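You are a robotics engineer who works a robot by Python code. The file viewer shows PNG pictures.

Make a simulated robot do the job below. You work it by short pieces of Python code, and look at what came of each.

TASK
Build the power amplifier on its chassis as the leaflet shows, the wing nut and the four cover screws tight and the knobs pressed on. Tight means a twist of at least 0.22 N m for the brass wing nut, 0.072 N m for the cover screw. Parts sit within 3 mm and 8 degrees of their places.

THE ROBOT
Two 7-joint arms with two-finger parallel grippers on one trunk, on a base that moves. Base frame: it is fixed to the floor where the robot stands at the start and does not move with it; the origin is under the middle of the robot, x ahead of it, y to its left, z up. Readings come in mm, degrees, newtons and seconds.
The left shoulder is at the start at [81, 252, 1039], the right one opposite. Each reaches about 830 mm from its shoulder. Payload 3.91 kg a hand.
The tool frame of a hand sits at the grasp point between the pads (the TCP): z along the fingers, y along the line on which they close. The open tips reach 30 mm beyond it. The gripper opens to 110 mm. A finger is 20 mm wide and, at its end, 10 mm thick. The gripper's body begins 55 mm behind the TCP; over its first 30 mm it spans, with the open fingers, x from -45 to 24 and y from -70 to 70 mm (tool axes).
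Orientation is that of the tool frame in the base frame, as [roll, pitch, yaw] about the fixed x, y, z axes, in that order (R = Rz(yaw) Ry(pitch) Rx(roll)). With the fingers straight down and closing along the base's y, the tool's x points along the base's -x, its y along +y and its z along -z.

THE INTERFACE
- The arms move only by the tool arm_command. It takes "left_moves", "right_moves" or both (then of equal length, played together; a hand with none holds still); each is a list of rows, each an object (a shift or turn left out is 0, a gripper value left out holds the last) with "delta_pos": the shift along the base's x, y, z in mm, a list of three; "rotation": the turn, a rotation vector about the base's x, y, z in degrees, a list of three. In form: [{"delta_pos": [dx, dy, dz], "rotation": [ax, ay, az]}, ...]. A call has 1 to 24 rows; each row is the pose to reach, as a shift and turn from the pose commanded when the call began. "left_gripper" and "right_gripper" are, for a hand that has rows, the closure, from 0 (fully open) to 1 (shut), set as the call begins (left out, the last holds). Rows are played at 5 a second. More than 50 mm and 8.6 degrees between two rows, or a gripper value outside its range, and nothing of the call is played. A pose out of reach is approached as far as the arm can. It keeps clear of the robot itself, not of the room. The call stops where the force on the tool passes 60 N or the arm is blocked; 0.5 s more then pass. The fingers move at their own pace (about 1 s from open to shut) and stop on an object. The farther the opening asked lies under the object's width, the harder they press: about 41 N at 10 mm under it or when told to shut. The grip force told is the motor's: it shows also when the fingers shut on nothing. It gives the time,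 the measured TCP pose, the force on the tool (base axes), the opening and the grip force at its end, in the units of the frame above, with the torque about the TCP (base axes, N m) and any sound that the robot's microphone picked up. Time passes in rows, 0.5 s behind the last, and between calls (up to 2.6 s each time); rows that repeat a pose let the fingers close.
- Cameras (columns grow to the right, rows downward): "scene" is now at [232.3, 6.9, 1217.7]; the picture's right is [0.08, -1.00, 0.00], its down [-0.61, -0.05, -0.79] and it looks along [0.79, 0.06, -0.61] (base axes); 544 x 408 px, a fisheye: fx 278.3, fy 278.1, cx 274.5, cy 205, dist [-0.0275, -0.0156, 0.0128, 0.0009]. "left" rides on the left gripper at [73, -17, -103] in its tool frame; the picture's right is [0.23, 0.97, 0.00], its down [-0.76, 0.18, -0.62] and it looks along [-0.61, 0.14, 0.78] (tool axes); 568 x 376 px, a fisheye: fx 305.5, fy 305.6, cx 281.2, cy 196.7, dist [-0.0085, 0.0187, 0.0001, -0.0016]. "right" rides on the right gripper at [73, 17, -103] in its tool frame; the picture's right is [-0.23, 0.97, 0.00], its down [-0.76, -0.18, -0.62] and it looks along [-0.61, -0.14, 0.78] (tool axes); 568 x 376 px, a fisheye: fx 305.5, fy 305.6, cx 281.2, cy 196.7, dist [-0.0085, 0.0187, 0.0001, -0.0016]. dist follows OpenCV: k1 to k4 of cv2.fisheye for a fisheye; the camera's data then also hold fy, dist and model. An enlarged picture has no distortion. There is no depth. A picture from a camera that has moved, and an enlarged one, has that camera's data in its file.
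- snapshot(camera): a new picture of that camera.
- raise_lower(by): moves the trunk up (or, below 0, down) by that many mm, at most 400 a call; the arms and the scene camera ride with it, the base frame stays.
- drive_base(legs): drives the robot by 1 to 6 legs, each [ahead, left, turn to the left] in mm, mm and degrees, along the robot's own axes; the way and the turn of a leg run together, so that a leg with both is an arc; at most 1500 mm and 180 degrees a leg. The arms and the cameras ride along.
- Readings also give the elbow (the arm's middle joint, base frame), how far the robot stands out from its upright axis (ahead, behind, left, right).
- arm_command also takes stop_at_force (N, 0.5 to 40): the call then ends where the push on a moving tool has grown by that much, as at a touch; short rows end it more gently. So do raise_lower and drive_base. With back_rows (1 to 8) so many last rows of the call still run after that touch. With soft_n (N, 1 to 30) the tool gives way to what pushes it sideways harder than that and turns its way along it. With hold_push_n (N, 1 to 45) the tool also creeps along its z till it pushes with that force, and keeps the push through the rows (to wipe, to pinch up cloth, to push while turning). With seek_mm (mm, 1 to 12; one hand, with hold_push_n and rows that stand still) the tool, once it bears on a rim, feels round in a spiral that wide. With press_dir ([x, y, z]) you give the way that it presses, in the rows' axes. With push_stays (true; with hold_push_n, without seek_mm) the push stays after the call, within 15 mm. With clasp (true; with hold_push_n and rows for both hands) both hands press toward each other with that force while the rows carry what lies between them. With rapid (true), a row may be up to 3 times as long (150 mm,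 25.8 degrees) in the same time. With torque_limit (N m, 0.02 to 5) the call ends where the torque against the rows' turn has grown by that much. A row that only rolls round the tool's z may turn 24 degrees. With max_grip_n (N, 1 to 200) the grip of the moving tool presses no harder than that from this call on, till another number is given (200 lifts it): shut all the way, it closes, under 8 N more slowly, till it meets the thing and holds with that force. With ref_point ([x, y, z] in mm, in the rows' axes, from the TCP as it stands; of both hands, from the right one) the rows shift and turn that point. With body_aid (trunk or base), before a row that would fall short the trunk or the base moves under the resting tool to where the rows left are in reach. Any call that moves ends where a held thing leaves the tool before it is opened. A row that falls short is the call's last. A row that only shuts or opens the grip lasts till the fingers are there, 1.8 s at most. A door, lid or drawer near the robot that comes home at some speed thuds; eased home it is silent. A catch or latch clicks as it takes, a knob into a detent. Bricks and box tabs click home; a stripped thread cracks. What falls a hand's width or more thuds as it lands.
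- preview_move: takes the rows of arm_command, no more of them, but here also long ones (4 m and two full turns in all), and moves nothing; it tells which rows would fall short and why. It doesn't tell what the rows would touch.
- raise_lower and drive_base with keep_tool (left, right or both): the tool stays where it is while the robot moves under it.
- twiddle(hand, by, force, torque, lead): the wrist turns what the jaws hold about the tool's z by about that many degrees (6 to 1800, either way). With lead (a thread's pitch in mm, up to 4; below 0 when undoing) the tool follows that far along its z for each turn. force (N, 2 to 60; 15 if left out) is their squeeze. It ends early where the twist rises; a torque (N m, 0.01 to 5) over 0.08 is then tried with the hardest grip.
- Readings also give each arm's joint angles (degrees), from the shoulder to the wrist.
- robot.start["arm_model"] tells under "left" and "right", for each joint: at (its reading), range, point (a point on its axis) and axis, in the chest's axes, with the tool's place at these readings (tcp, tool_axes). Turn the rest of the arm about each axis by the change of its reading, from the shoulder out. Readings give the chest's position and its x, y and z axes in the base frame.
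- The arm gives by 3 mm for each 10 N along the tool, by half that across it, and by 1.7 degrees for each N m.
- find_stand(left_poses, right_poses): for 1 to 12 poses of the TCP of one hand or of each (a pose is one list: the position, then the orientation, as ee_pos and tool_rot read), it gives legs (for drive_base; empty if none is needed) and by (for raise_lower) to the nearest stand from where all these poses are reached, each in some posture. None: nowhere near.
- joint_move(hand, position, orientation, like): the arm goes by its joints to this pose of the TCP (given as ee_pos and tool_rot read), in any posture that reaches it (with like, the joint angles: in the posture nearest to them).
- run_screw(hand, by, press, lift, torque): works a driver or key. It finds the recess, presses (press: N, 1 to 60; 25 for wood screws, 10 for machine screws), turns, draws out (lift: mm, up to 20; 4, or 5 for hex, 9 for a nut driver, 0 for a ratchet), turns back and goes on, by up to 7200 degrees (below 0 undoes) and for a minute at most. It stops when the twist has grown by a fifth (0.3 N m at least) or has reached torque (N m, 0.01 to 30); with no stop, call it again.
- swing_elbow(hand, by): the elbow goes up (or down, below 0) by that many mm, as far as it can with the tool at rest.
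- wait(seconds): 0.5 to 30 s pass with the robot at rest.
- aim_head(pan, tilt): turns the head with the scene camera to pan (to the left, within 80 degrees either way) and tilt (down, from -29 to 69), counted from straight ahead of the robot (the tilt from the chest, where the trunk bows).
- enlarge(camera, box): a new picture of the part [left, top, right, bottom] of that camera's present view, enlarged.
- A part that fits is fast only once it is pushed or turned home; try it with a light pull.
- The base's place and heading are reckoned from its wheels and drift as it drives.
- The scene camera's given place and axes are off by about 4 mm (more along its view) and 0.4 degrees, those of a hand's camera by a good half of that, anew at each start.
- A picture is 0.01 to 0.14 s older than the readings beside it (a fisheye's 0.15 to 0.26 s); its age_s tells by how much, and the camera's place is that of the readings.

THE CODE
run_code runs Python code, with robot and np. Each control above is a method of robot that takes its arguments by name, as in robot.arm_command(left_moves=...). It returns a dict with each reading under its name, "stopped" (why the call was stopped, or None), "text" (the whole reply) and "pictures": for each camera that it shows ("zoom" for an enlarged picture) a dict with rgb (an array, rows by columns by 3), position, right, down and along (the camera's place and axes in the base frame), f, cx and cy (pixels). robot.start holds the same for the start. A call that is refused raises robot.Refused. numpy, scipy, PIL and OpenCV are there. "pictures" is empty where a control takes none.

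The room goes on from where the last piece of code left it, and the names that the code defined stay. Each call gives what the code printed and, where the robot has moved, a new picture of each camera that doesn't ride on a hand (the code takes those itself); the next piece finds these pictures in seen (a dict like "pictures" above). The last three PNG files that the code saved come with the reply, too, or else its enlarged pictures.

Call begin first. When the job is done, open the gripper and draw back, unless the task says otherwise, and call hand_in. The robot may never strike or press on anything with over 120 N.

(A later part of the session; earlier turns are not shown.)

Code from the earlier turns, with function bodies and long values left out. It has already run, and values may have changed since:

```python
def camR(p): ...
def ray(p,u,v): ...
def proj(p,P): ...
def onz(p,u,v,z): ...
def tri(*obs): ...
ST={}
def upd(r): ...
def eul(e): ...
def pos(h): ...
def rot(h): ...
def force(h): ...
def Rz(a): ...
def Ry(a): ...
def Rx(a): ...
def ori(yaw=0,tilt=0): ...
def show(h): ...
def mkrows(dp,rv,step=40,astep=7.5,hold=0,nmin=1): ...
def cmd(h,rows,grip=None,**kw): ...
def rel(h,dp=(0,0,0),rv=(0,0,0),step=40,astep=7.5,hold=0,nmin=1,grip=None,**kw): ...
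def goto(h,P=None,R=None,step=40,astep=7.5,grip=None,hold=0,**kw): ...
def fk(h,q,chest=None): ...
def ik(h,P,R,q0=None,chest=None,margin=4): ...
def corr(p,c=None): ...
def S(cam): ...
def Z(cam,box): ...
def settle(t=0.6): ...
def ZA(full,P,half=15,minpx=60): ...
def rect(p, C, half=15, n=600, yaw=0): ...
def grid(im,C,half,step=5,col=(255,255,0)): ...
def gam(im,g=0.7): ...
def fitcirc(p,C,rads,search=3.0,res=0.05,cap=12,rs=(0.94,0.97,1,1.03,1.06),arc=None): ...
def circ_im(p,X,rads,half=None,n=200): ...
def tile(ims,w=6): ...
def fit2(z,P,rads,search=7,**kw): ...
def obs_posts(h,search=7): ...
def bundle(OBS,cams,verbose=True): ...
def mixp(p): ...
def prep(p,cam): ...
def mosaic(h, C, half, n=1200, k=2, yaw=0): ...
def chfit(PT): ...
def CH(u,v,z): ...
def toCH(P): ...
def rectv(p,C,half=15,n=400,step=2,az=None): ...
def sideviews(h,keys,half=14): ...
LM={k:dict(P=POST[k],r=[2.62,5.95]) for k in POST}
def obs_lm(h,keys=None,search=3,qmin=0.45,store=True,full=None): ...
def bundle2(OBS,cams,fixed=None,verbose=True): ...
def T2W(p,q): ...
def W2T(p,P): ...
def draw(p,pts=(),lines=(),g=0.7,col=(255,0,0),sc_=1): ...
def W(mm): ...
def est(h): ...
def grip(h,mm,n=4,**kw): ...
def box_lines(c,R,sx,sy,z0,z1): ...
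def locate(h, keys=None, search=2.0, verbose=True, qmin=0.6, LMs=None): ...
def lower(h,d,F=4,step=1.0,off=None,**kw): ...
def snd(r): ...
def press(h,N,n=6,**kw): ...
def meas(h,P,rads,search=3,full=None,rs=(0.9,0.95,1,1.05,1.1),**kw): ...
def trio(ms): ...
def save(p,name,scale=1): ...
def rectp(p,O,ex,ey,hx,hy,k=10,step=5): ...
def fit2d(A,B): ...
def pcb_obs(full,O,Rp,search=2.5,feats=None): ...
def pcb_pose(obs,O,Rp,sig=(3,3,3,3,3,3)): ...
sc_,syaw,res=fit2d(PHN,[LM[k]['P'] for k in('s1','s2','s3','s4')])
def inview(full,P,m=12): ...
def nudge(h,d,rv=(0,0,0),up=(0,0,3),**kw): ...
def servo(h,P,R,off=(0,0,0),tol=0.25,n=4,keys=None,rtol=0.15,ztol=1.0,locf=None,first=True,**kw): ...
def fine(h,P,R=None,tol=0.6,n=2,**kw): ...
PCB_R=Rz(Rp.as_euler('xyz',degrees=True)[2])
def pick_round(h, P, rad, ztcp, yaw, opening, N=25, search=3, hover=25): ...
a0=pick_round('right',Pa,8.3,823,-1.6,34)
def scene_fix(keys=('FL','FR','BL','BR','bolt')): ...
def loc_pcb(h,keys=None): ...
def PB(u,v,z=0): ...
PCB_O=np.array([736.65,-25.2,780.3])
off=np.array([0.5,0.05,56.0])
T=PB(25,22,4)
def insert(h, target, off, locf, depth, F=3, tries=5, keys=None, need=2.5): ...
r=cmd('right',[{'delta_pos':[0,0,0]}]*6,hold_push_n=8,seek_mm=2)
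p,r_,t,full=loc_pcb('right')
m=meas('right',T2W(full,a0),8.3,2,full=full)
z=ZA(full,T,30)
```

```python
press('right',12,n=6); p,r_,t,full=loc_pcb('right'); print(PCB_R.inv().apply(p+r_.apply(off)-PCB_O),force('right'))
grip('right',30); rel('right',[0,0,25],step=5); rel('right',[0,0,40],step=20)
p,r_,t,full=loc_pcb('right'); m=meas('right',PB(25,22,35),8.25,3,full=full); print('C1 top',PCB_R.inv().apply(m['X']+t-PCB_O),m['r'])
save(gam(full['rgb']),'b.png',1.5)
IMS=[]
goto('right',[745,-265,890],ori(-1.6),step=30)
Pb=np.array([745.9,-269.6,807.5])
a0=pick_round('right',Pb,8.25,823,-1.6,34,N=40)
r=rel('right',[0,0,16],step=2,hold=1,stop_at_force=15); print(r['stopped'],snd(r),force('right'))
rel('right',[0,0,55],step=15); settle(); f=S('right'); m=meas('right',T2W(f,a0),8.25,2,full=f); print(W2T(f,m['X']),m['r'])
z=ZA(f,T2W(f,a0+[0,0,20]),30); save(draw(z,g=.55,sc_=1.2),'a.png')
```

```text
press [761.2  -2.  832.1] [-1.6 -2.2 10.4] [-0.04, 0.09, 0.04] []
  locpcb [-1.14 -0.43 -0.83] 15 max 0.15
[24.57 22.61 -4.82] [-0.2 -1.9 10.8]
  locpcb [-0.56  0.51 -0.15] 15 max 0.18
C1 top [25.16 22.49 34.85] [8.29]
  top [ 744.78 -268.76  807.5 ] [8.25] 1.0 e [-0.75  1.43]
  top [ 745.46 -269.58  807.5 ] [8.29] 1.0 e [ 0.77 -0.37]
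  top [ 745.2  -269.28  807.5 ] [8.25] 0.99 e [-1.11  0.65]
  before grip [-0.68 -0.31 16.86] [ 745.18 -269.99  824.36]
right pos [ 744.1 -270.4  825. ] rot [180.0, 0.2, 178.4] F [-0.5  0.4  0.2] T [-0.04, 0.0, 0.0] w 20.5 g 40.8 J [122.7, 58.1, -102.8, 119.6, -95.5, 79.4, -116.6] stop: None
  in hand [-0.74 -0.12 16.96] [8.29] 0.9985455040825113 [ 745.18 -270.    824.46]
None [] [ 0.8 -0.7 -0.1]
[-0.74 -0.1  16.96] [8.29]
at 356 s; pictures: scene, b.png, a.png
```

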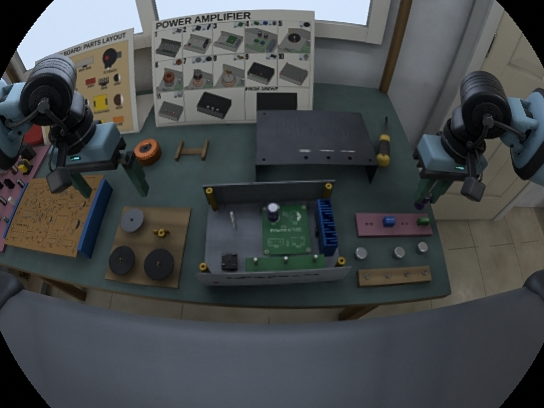

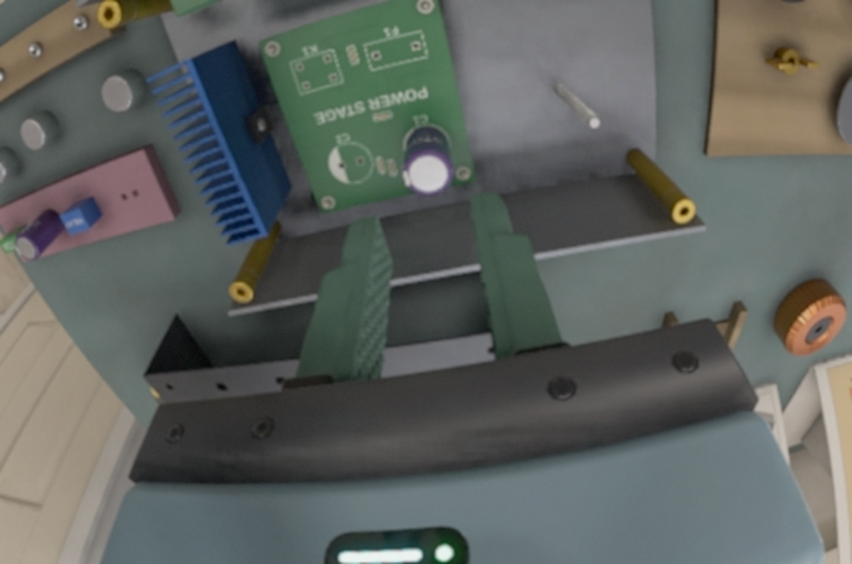

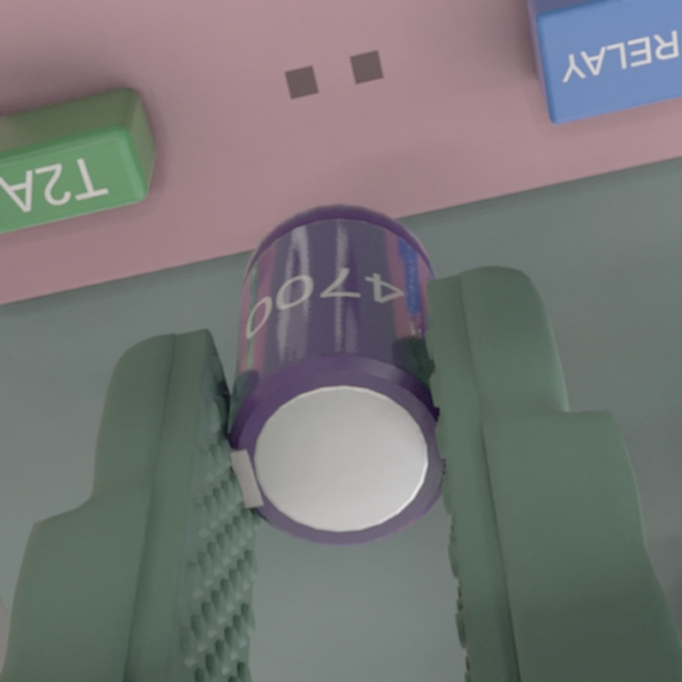

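```python
def plug(h,uv,off,R,N=12,approach=30,feats=None):
    T=PB(*uv,3); Tcp=T-R.apply(off)
    goto(h,Tcp+[0,0,approach],R,step=15)
    p,r_,t,full=loc_pcb(h,feats); r=rel(h,Tcp+[0,0,4]-p,step=5,stop_at_force=4)
    if r['stopped']: raise RuntimeError(r['stopped'])
    e,t,full=servo(h,T,R,off,locf=loc_pcb,keys=feats,rtol=0.6,tol=0.45,n=3)
    r=cmd(h,[{'delta_pos':[0,0,0]}]*6,hold_push_n=8,seek_mm=2); print(snd(r),force(h))
    p,r_,t,full=loc_pcb(h,feats); q=PCB_R.inv().apply(p+r_.apply(off)-PCB_O); print('at',q)
    return q,full,r
R=ori(syaw); off=np.array([-0.74,-0.1,58.0])
goto('right',[760,-45,905],R,step=30)
q,full,r=plug('right',(25,-18),off,R)
z=ZA(full,PB(25,-18,10),30); save(draw(z,g=.6,sc_=1.5),'a.png')
```

```text
locpcb [-0.29 -0.51 -0.13] 15 max 0.15
  locpcb [-0.66 -0.13  0.05] 13 max 0.12
  err [ 0.01  0.53 -4.42] [-0.21  0.1  -0.19]
  locpcb [0.94 0.63 0.37] 13 max 0.1
  err [ 0.   -0.43 -0.12] [-0.19  0.08 -0.18]
['the right tool went since the first touch: [0.0, -0.1, -4.3]', 'heard: snap', 'stopped in row 6 (right hand): it sank and bears again, or is held from two sides; the commanded pose is now the measured one'] [ 1.  -0.1  0.1]
  locpcb [-0.62  0.36  0.22] 13 max 0.1
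at [ 24.94 -17.82  -5.42]
at 367 s; pictures: scene, a.png
```

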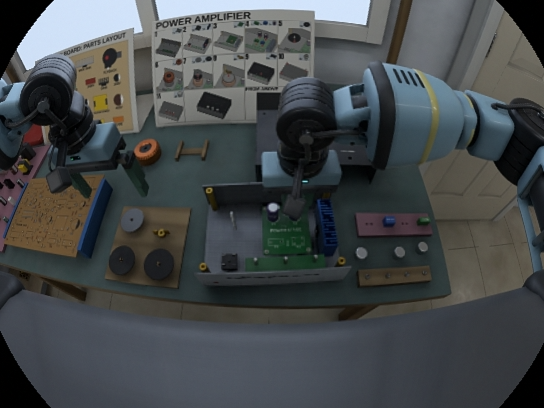

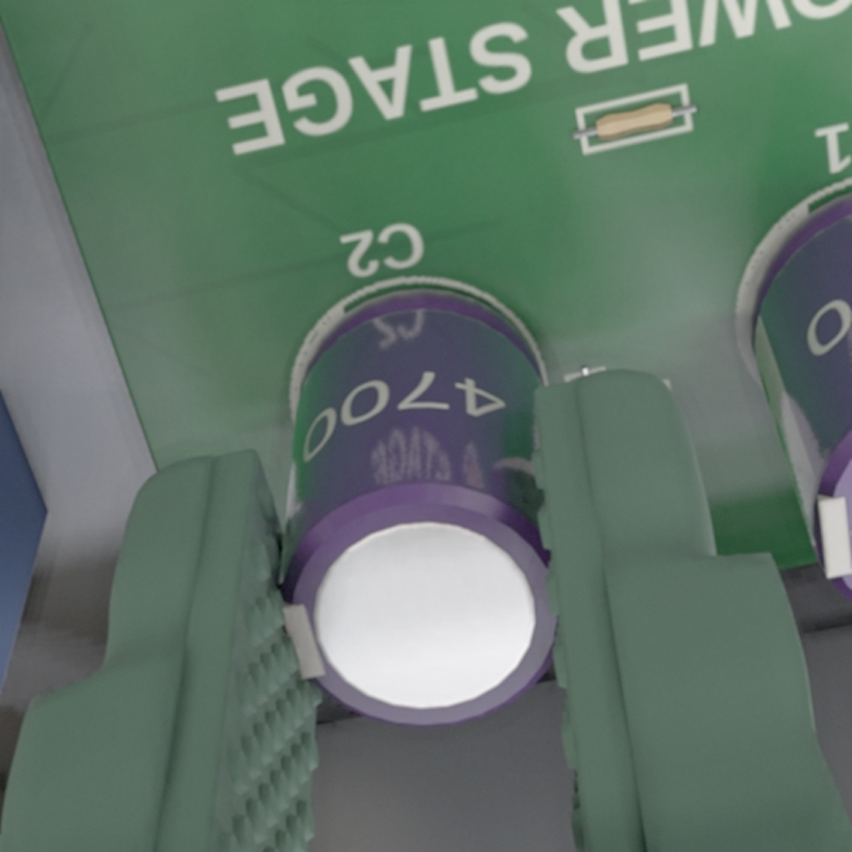

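```python
press('right',12,n=5); grip('right',28); rel('right',[0,0,25],step=5); rel('right',[0,0,40],step=20)
p,r_,t,full=loc_pcb('right'); m=meas('right',PB(25,-18,35),8.25,3,full=full); print('C2 top',PCB_R.inv().apply(m['X']+t-PCB_O),m['r'])
goto('right',[747,-230,895],ori(-1.6),step=30,grip=W(36)); goto('right',[747,-230,830],ori(-1.6),step=20)
p,_=fine('right',[747,-230,826],ori(-1.6)); r=rel('right',np.array([747,-230,807.5])-p,step=2,hold=1,stop_at_force=4); print(r['stopped'])
grip('right',0,n=6,max_grip_n=35); show('right'); settle(); f=S('right'); print(f['tcp'])
def intool(f,ztool,half=16,k=20):
    O=T2W(f,[0,0,ztool]); z=ZA(f,O,half+4); return rectp(z,O,f['trot'].apply([0,1,0]),f['trot'].apply([1,0,0]),half,half,k,2)
ztop=f['tcp'][2]-790.6; print(ztop)
save(intool(f,ztop,20),'a.png')
```

```text
press [761.6 -43.1 832.2] [-0.9 -0.9 10.9] [-0.1, 0.06, 0.0] []
  locpcb [-0.42  0.05 -0.27] 12 max 0.1
C2 top [ 25.32 -17.9   34.73] [8.29]
None
right pos [ 746.9 -229.3  807. ] rot [179.8, 0.0, 178.2] F [ 0.  -0.5  0.9] T [-0.02, 0.01, 0.02] w 20.0 g 32.1 J [119.0, 51.6, -101.3, 118.1, -97.6, 79.0, -111.1] stop: None
[ 747.49 -229.35  806.75]
16.145682698850464
at 384 s; pictures: scene, a.png
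```

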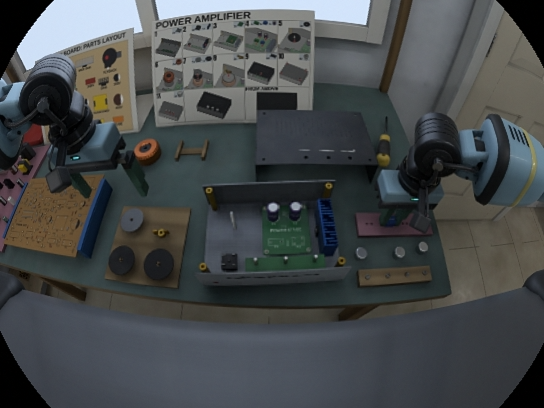

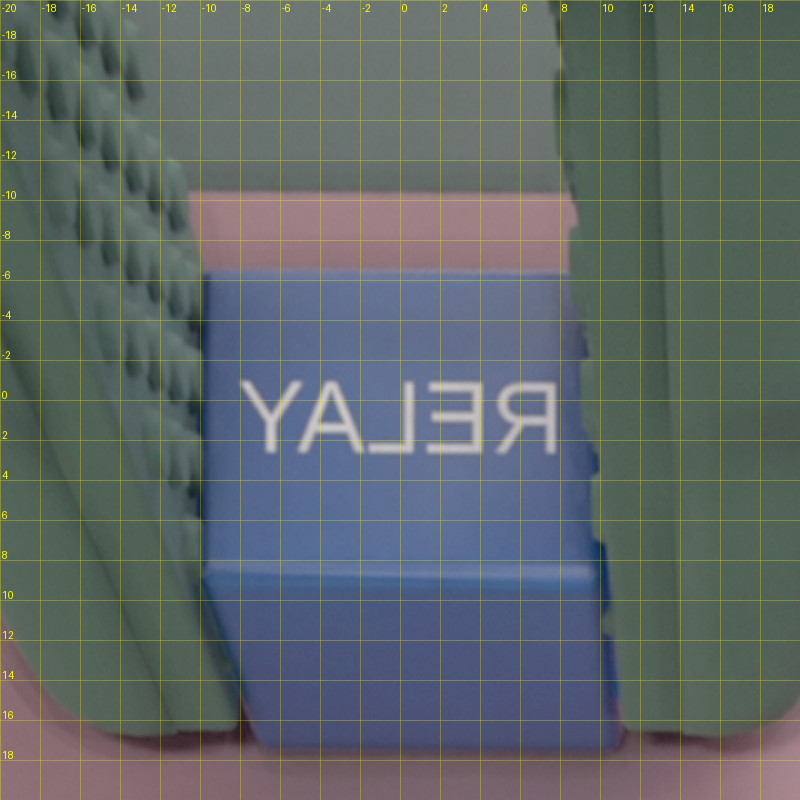

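```python
r=rel('right',[0,0,14],step=2,hold=1,stop_at_force=15); print(r['stopped'],snd(r),force('right'))
rel('right',[0,0,75],step=20); settle(); f=S('right'); im1=intool(f,ztop,20,14)
R=ori(syaw); off=np.array([0.95,0,40.1])
goto('right',[712,-46,895],R,step=30)
q,full,r=plug('right',(-26,-20),off,R)
z=ZA(full,PB(-26,-20,10),30); save(tile([im1,draw(z,g=.6)],2),'a.png')
```

```text
None [] [-0.2 -0.4  0. ]
  locpcb [-0.28 -0.23 -0.1 ] 10 max 0.02
  locpcb [-0.51 -0.3  -0.41] 9 max 0.05
  err [-0.67  0.61 -4.79] [ 0.1  -0.08  0.23]
  locpcb [-0.35 -0.4  -0.16] 7 max 0.09
  err [ 0.53 -0.14  0.64] [ 0.03 -0.14  0.17]
  locpcb [-0.63 -0.5  -0.61] 9 max 0.12
  err [-0.23  0.07 -0.39] [ 0.08 -0.12  0.18]
['the right tool went since the first touch: [0.1, 0.1, -4.2]', 'heard: snap', 'stopped in row 6 (right hand): it sank and bears again, or is held from two sides; the commanded pose is now the measured one'] [-0.5  1.5  0.6]
  locpcb [-0.31 -0.93 -0.45] 8 max 0.11
at [-26.52 -19.82  -5.12]
at 400 s; pictures: scene, a.png
```

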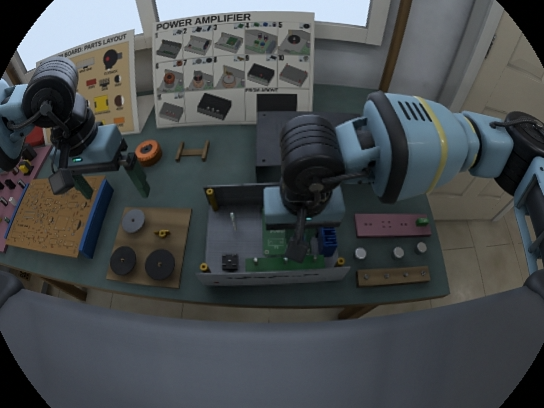

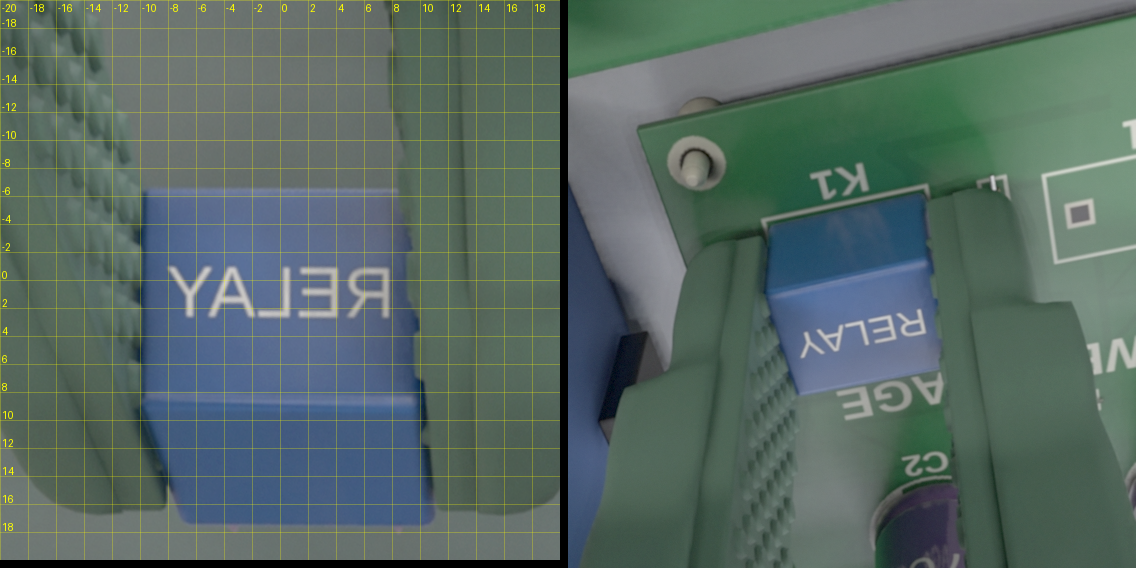

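```python
press('right',12,n=5); grip('right',27); rel('right',[0,0,25],step=5); rel('right',[0,0,60],step=20)
F0=np.array([744.8,-310.8,807.5])
goto('right',F0+[0,0,88],ori(-1.6),step=30,grip=W(40)); goto('right',F0+[0,0,24],ori(-1.6),step=20)
p,_=fine('right',F0+[0,0,19],ori(-1.6)); r=rel('right',F0-p,step=2,hold=1,stop_at_force=4); print(r['stopped'])
grip('right',0,n=6,max_grip_n=35); show('right'); settle(); f=S('right'); print(f['tcp'])
ztop=f['tcp'][2]-790.6; print(ztop)
save(intool(f,ztop,20),'a.png')
```

```text
press [712.  -44.4 815.8] [-0.8 -2.7 11. ] [0.0, 0.05, -0.08] []
None
right pos [ 743.4 -311.1  806.8] rot [179.8, 0.0, 178.5] F [0.4 0.6 0.4] T [0.0, -0.01, 0.02] w 24.9 g 31.9 J [117.2, 64.1, -99.7, 117.8, -97.8, 78.9, -124.1] stop: None
[ 743.83 -311.11  807.01]
16.409741094876722
at 417 s; pictures: scene, a.png
```

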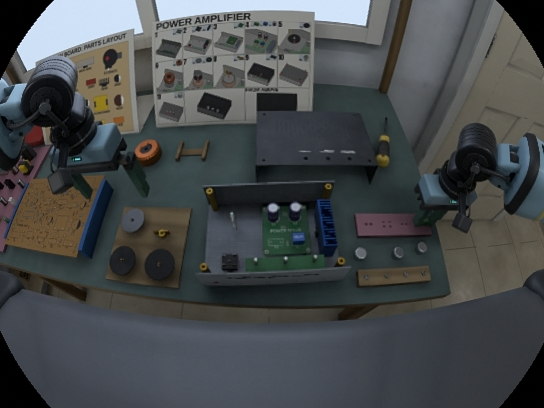

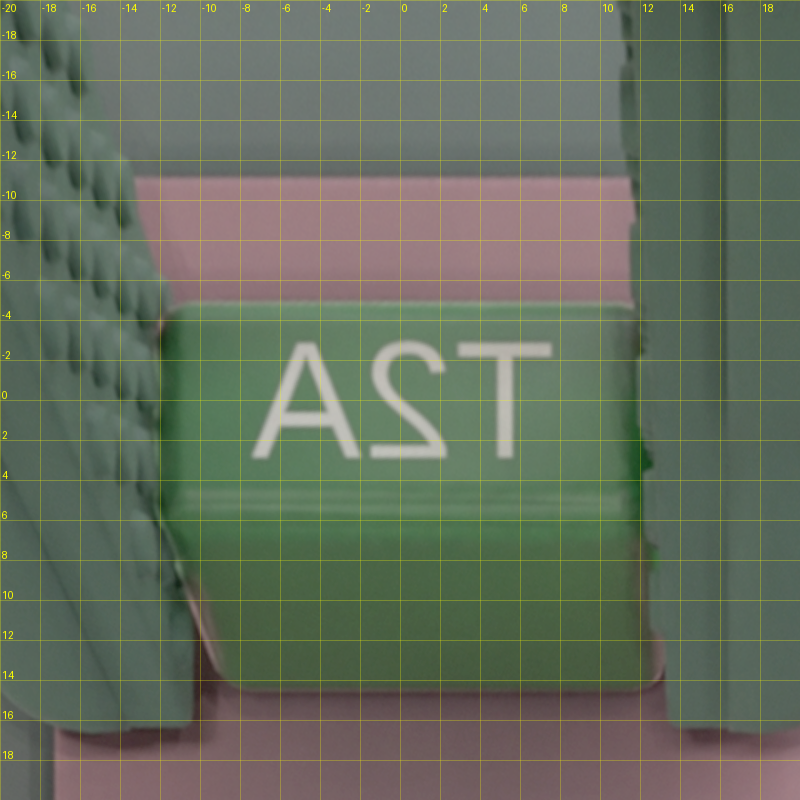

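```python
r=rel('right',[0,0,14],step=2,hold=1,stop_at_force=15); print(r['stopped'],snd(r),force('right'))
rel('right',[0,0,75],step=20)
R=ori(syaw); off=np.array([-0.3,0,40.9])
goto('right',[710,-7,895],R,step=30)
q,full,r=plug('right',(-26,19),off,R)
z=ZA(full,PB(-26,19,10),30); save(draw(z,g=.6),'a.png')
```

```text
None [] [ 0.4 -0.3  0.1]
  locpcb [-0.82 -0.23 -0.2 ] 4 max 0.05
  locpcb [-0.23  0.48  0.01] 3 max 0.03
  err [-0.14 -0.01 -4.6 ] [-0.01  0.24 -0.3 ]
  locpcb [-0.44  0.47 -0.74] 3 max 0.05
  err [ 0.74 -0.05  0.39] [ 0.06  0.08 -0.3 ]
  locpcb [-0.58  0.33 -0.12] 3 max 0.03
  err [-1.46 -0.12 -0.54] [ 0.03  0.33 -0.29]
  locpcb [-0.91  0.94 -0.43] 3 max 0.03
  err [ 0.72 -0.2   0.27] [ 0.1   0.21 -0.27]
['the right tool went since the first touch: [-0.2, 0.2, -4.5]', 'heard: snap', 'stopped in row 6 (right hand): it sank and bears again, or is held from two sides; the commanded pose is now the measured one'] [-1.   0.6 -0.6]
  locpcb [-0.81 -0.11 -0.4 ] 4 max 0.04
at [-26.72  19.62  -4.7 ]
at 436 s; pictures: scene, a.png
```

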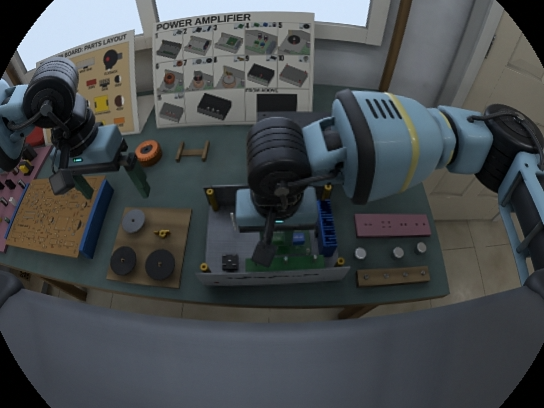

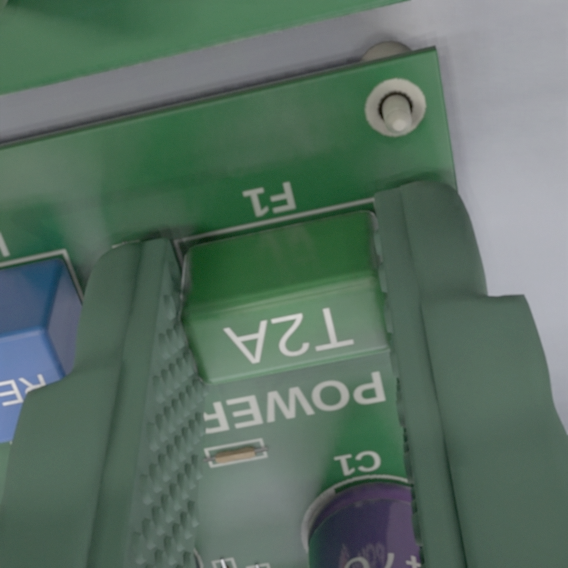

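```python
press('right',12,n=5); grip('right',30); rel('right',[0,0,25],step=5); rel('right',[0,0,70],step=20)
goto('right',[740,-280,930],ori(0),grip=0)
sc=S('scene'); z=ZA(sc,CH(0,0,790),110); save(gam(z['rgb']),'a.png',2); print(ST['chest position'])
goto('left',[745,245,885],ori(0,18),grip=0); settle(); pl1=S('left'); print(pl1['position']); show('left')
C=[705,240,778]; m1=mosaic('left',C,95,1500,3); save(grid(gam(m1),C,95,10),'b.png')
```

```text
press [709.3  -6.4 817.1] [-1.  -2.2 11.8] [-0.06, 0.03, 0.05] []
[357.5, -0.0, 1092.2]
[ 709.98  227.33 1006.7 ]
left pos [745.1 244.9 885.7] rot [-179.9, -18.0, 179.9] F [-0.5  1.   0.7] T [-0.02, 0.03, 0.0] w 109.9 g 0.0 J [131.3, 49.0, -106.2, 107.2, -70.9, 90.1, -124.2] stop: None
at 445 s; pictures: scene, a.png, b.png
```

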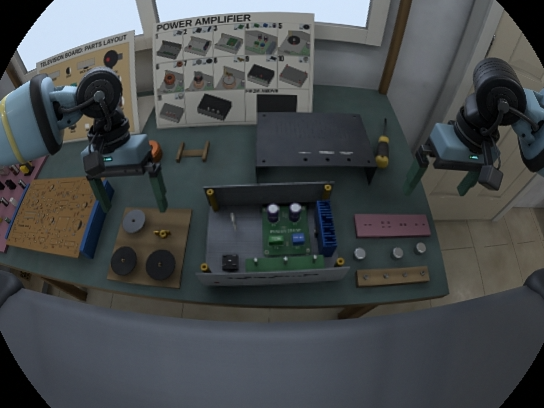

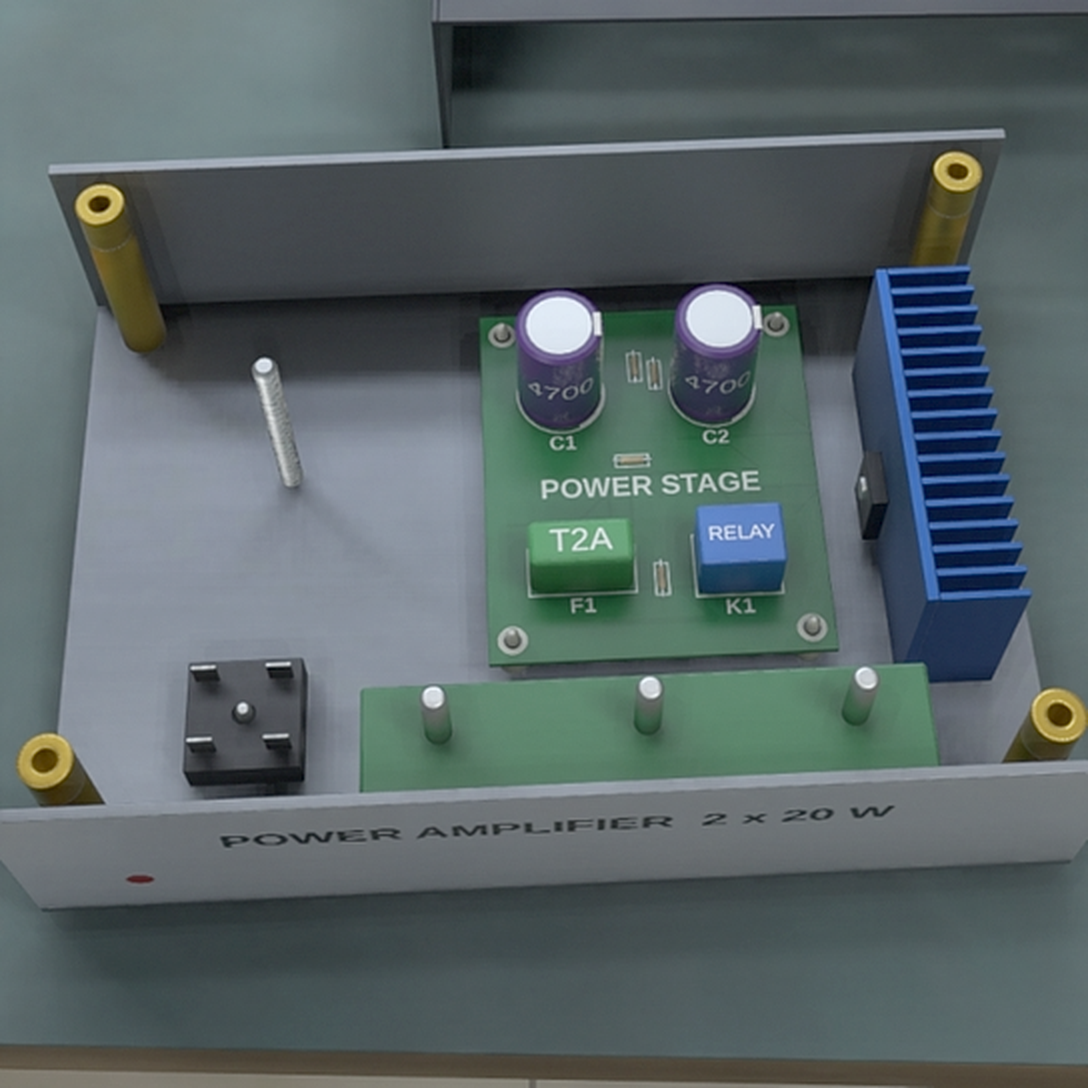

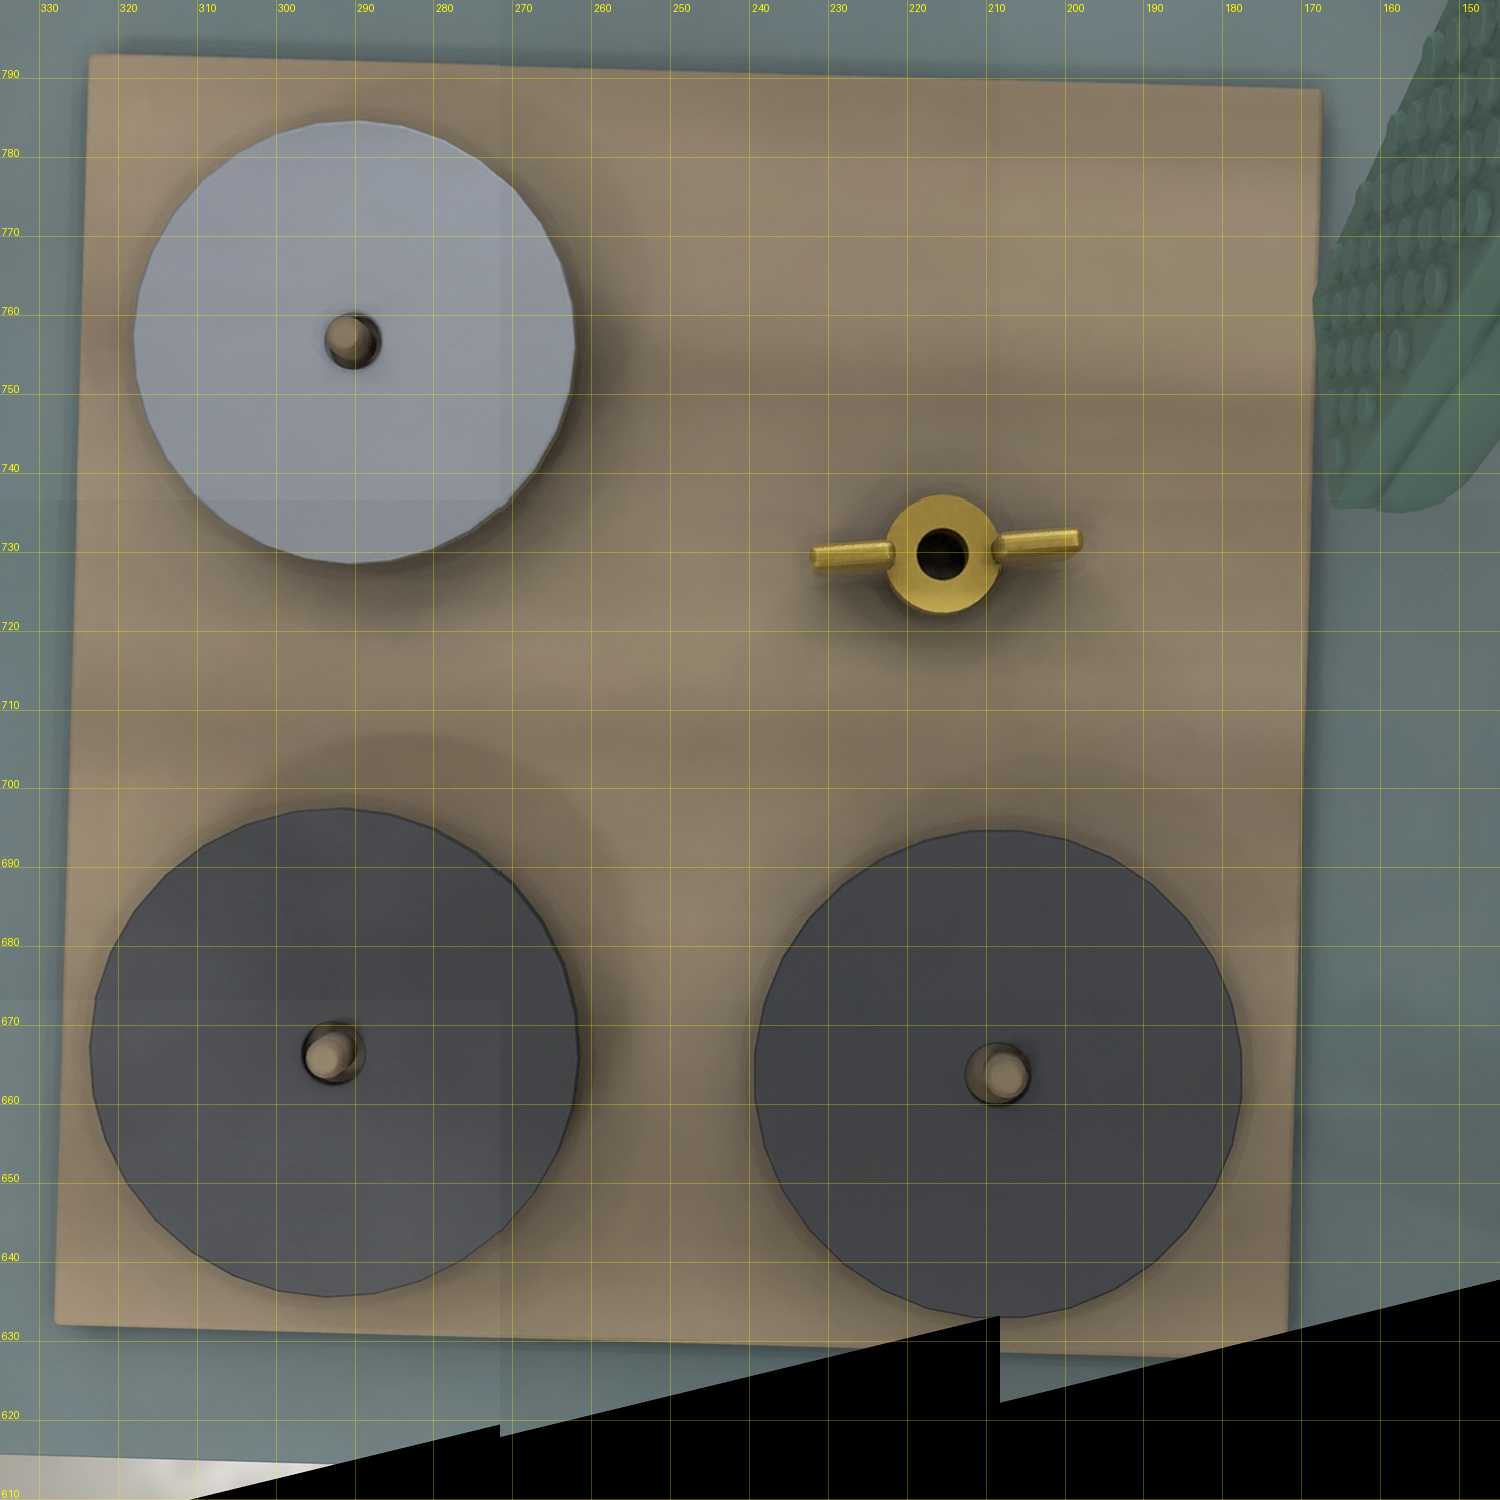

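```python
IMS=[]
DP={'r1':([663.7,208.5,778],[31,4.05]),'r2':([666.5,292.7,778],[31,4.05]),'st':([756.6,290.2,778],[28,3.6]),'wn':([729.8,215.6,778],[7.4,3.25])}
md={k:[meas('left',P,r_,2,full=pl1,rs=(.97,1,1.03))] for k,(P,r_) in DP.items()}
for P,y,t in (([700,250,860],0,-10),([700,250,870],90,-5)):
    goto('left',P,ori(y,t)); settle(); f=S('left')
    for k,(P,r_) in DP.items():
        if inview(f,P):
            m=meas('left',P,r_,6,full=f,rs=(.96,.98,1,1.02,1.04))
            if m['q']>.55: md[k].append(m)
    if y==0: zw=ZA(f,[729.8,215.6,775],25); A=rectv(zw,[729.8,215.6,775],20,600,2,az=2)
for k in md: print(k,[(m['X'],m['r'],round(m['q'],2)) for m in md[k]],trio(md[k]))
save(tile(IMS,6),'a.png'); save(A,'b.png')
```

```text
r1 [(array([663.9, 208.6, 778. ]), array([31.  ,  4.05]), np.float64(0.47)), (array([663.89, 209.46, 778.  ]), array([31.  ,  4.05]), np.float64(0.56))] (array([664.57, 208.86, 780.81]), array([0.11, 0.11]))
r2 [(array([666.7 , 292.74, 778.  ]), array([31.15,  4.07]), np.float64(0.54)), (array([666.6 , 293.63, 778.  ]), array([30.84,  4.03]), np.float64(0.6))] (array([666.62, 293.19, 777.98]), array([0.43, 0.43]))
st [(array([756.76, 290.22, 778.  ]), array([27.86,  3.58]), np.float64(0.9)), (array([756.45, 290.87, 778.  ]), array([27.72,  3.56]), np.float64(0.84)), (array([756.24, 290.87, 778.  ]), array([27.86,  3.58]), np.float64(0.64))] (array([756.41, 290.57, 778.19]), array([0.51, 0.26, 0.27]))
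wn [(array([729.88, 215.58, 778.  ]), array([7.4 , 3.25]), np.float64(0.91)), (array([727.98, 216.57, 778.  ]), array([7.33, 3.22]), np.float64(0.87)), (array([729.48, 215.66, 778.  ]), array([7.36, 3.23]), np.float64(0.92))] (array([729.82, 216.01, 775.49]), array([0.62, 0.35, 0.3 ]))
at 450 s; pictures: scene, a.png, b.png
```

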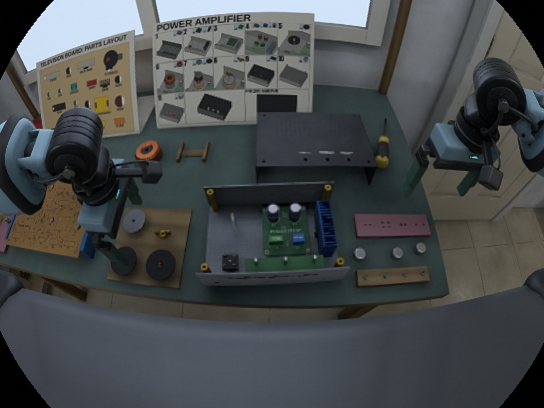

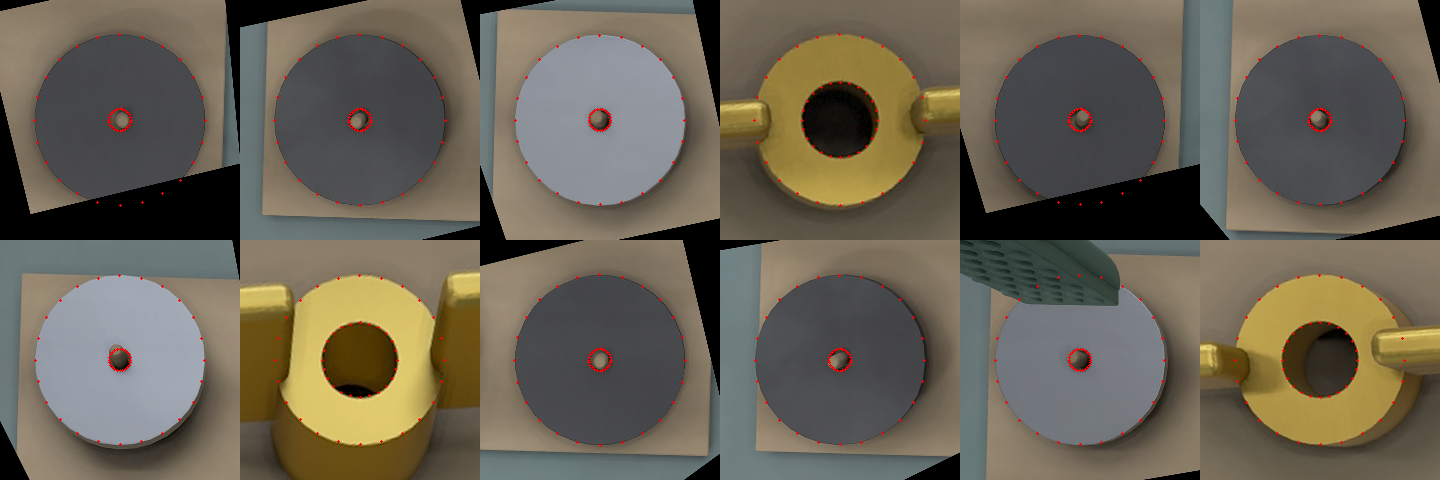

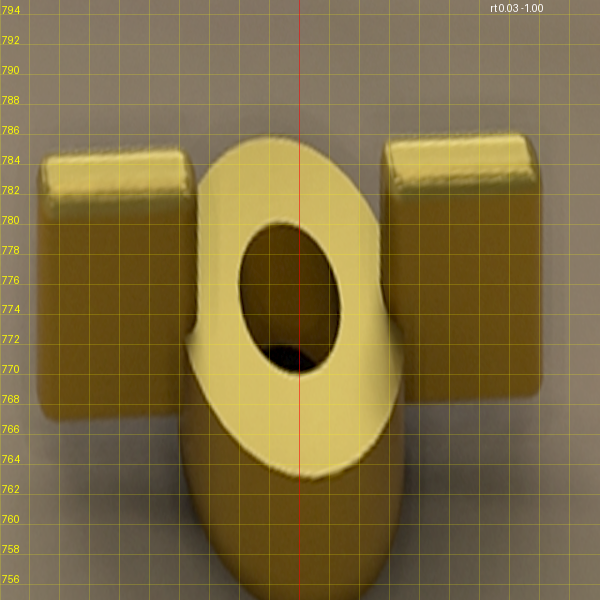

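```python
IMS=[]
goto('left',[680,215,860],ori(0))
a0=pick_round('left',[663.9,208.9,778],30.9,803.5,0,76,N=14,search=3,hover=22)
r=rel('left',[0,0,12],step=2,hold=1,stop_at_force=6); print(r['stopped'],snd(r),force('left'))
rel('left',[0,0,45],step=15); settle(); f=S('left'); m=meas('left',T2W(f,a0),30.9,2,full=f,rs=(.98,1,1.02)); print(W2T(f,m['X']),m['r'],m['q']); m=meas('left',T2W(f,a0),4.05,2,full=f); print(W2T(f,m['X']),m['r'],m['q']); show('left')
z=ZA(f,T2W(f,a0),45); save(draw(z,g=.55,sc_=1.5),'a.png'); save(tile(IMS,6),'b.png')
```

```text
top [663.92 209.02 778.  ] [30.75] 0.73 e [-1.31  0.69]
  top [664.32 209.3  778.  ] [30.9] 0.69 e [0.93 0.79]
  top [664.28 208.94 778.  ] [30.9] 0.69 e [ 0.1  -0.05]
  before grip [-0.81 -0.62 25.59] [663.31 209.79 803.59]
left pos [663.  209.8 804. ] rot [180.0, -0.3, -179.6] F [-0.4 -0.4  0. ] T [0.01, 0.01, -0.03] w 61.0 g 12.1 J [116.6, 53.9, -104.6, 134.0, -104.3, 79.0, -97.6] stop: None
  in hand [-0.91  0.08 25.64] [31.05] 0.5628016773065777 [663.37 209.79 803.65]
None [] [ 0.2 -0.2 -0.1]
[-0.51  0.05 25.65] [31.36] 0.6627180380758975
[-0.97 -0.06 25.64] [4.15] 0.9245764221034988
left pos [663.5 208.9 859.6] rot [180.0, -0.3, -179.6] F [0.5 0.4 0.4] T [0.03, 0.0, 0.01] w 61.0 g 11.6 J [122.5, 55.0, -100.1, 136.2, -95.2, 83.4, -98.0] stop: None
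at 468 s; pictures: scene, a.png, b.png
```

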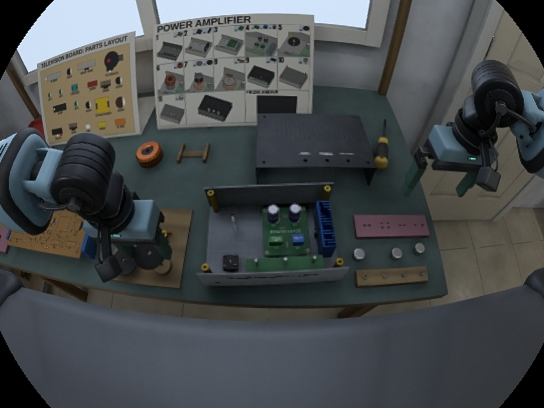

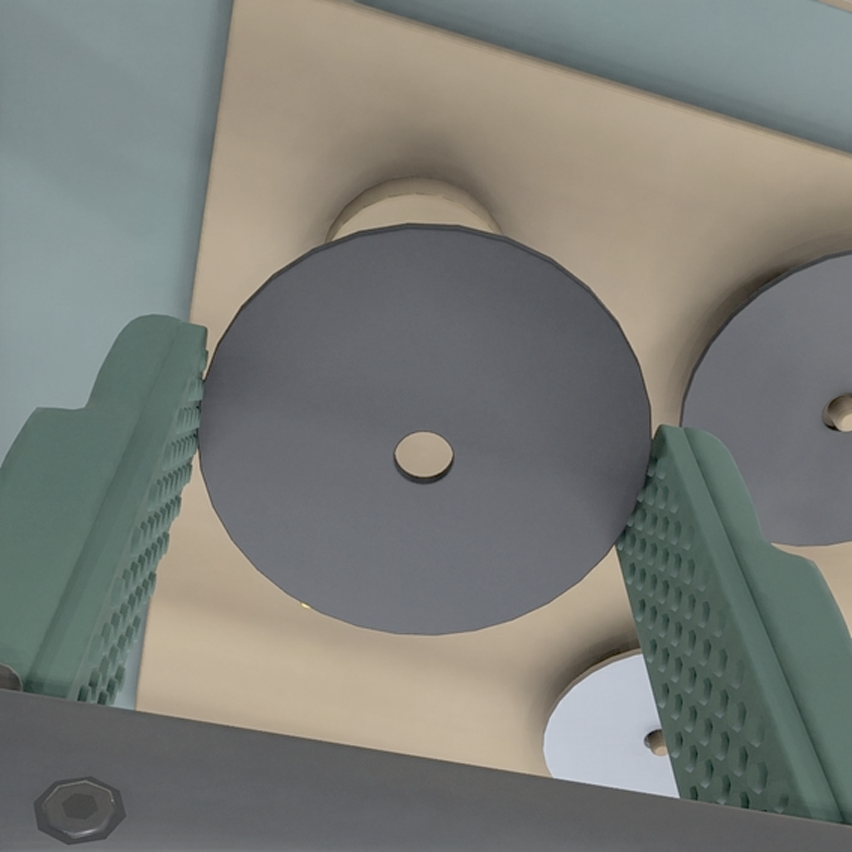

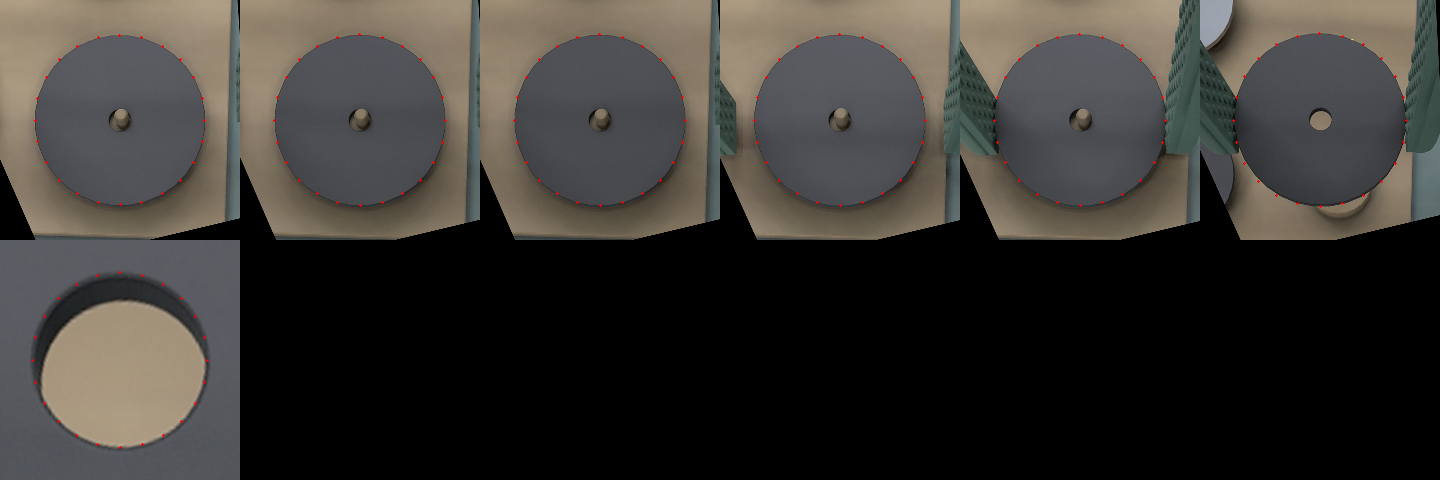

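```python
KEYS=['BL','BR','FL','FR','bolt','rp']
def over_bolt(off,yaw=2,clear=4,zt=885):
    R=ori(yaw); B=LM['bolt']['P']; T=np.array([B[0],B[1],B[2]+clear]); Tcp=T-R.apply(off)
    goto('left',[pos('left')[0],pos('left')[1],max(zt,Tcp[2]+22)],step=20); goto('left',[Tcp[0],Tcp[1],max(zt,Tcp[2]+22)],R,step=25)
    p,r_,t,full=locate('left',KEYS); r=rel('left',Tcp+[0,0,3]-p,step=6,stop_at_force=4)
    if r['stopped']: raise RuntimeError(r['stopped'])
    return servo('left',T,R,off,keys=KEYS,tol=0.5,rtol=0.6,n=3)
off=np.array([-0.95,0,27.8])
e,t,full=over_bolt(off)
r=lower('left',12,F=2.5)
p,r_,t,full=locate('left',KEYS); print(p+r_.apply(off)-LM['bolt']['P'],force('left'))
z=ZA(full,T2W(full,a0),45); save(draw(z,g=.55,sc_=1.5),'a.png')
```

```text
loc [0.   0.16 0.3 ] [('BL', 0.19), ('BR', 0.25)]
  loc [-0.67  0.42 -0.61] [('BL', 0.05), ('BR', 0.04)]
  err [-1.69 -1.26 -3.14] [ 0.03  0.24 -0.09]
  loc [-0.27 -0.43 -0.31] [('BL', 0.07), ('BR', 0.02)]
  err [-0.56  0.93 -0.  ] [-0.04  0.28 -0.1 ]
  loc [-0.58 -0.93  0.09] [('BL', 0.06), ('BR', 0.07)]
  err [-0.06 -0.55  0.37] [-0.02  0.26 -0.07]
  loc [-0.47 -0.09  0.63] [('BL', 0.05), ('BR', 0.07)]
  err [ 0.35  0.58 -0.05] [ 0.06  0.29 -0.05]
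lower: stopped in row 9 (left hand): the force on the tool changed by as much as was asked; the commanded pose now lies on the row's line, as far along as the tool got | F [ 1.1 -0.1  0.7] T [0.0, -0.02, 0.01] []
  loc [0.13 0.18 0.04] [('BL', 0.01), ('bolt', 0.01)]
[-0.88 -0.49 -1.53] [-0.1  0.7  0.1]
at 482 s; pictures: scene, a.png
```

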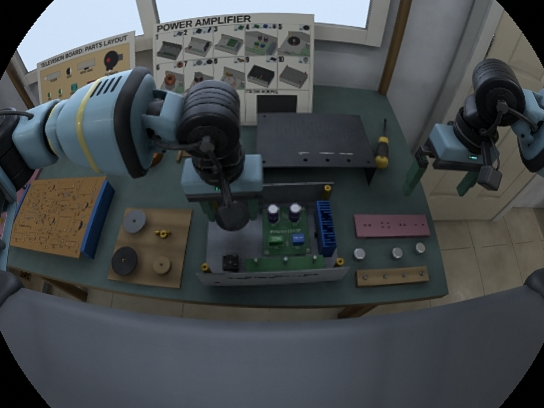

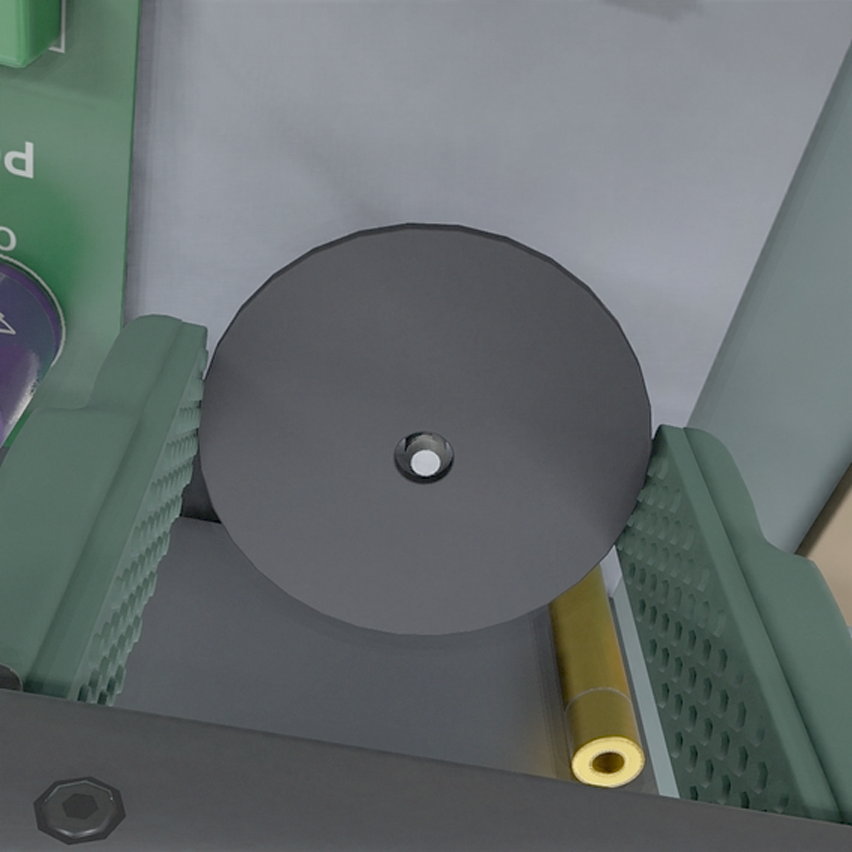

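```python
def down_bolt(off,zend,F=4,seg=14):
    B=LM['bolt']['P']
    for i in range(12):
        p,r_,t,full=locate('left',KEYS,verbose=False); q=p+r_.apply(off); e=B-q; print('  z %.1f e'%q[2],e[:2],'F',force('left'))
        left=q[2]-zend
        if left<0.8: break
        d=min(seg,left+1.5)
        rows=[{'delta_pos':[e[0]*.8,e[1]*.8,-s]} for s in np.linspace(0,d,int(np.ceil(d/1.5))+1)[1:]]
        r=cmd('left',rows+[rows[-1]],stop_at_force=F)
        if r['stopped']:
            print('   stop',snd(r))
            if left<seg+2:
                p,r_,t,full=locate('left',KEYS,verbose=False); q=p+r_.apply(off); print('  z %.1f'%q[2],(B-q)[:2],force('left'))
                if q[2]-zend<1.5: break
    return q,full
q,full=down_bolt(off,771.3)
z=ZA(full,T2W(full,a0),45); save(draw(z,g=.55,sc_=1.5),'a.png')
```

```text
z 825.3 e [0.91 0.5 ] F [0.  0.3 0.6]
  z 811.3 e [0.01 0.46] F [0.4 0.7 0.5]
  z 797.6 e [0.87 0.54] F [-0.1  0.4  0.4]
  z 784.9 e [ 0.69 -0.14] F [-0.1  0.6 -1.2]
   stop ["stopped in row 11 (left hand): the force on the tool changed by as much as was asked; the commanded pose now lies on the row's line, as far along as the tool got"]
  z 771.3 [-1.5  -0.65] [-0.2  0.4 -0.1]
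at 495 s; pictures: scene, a.png
```

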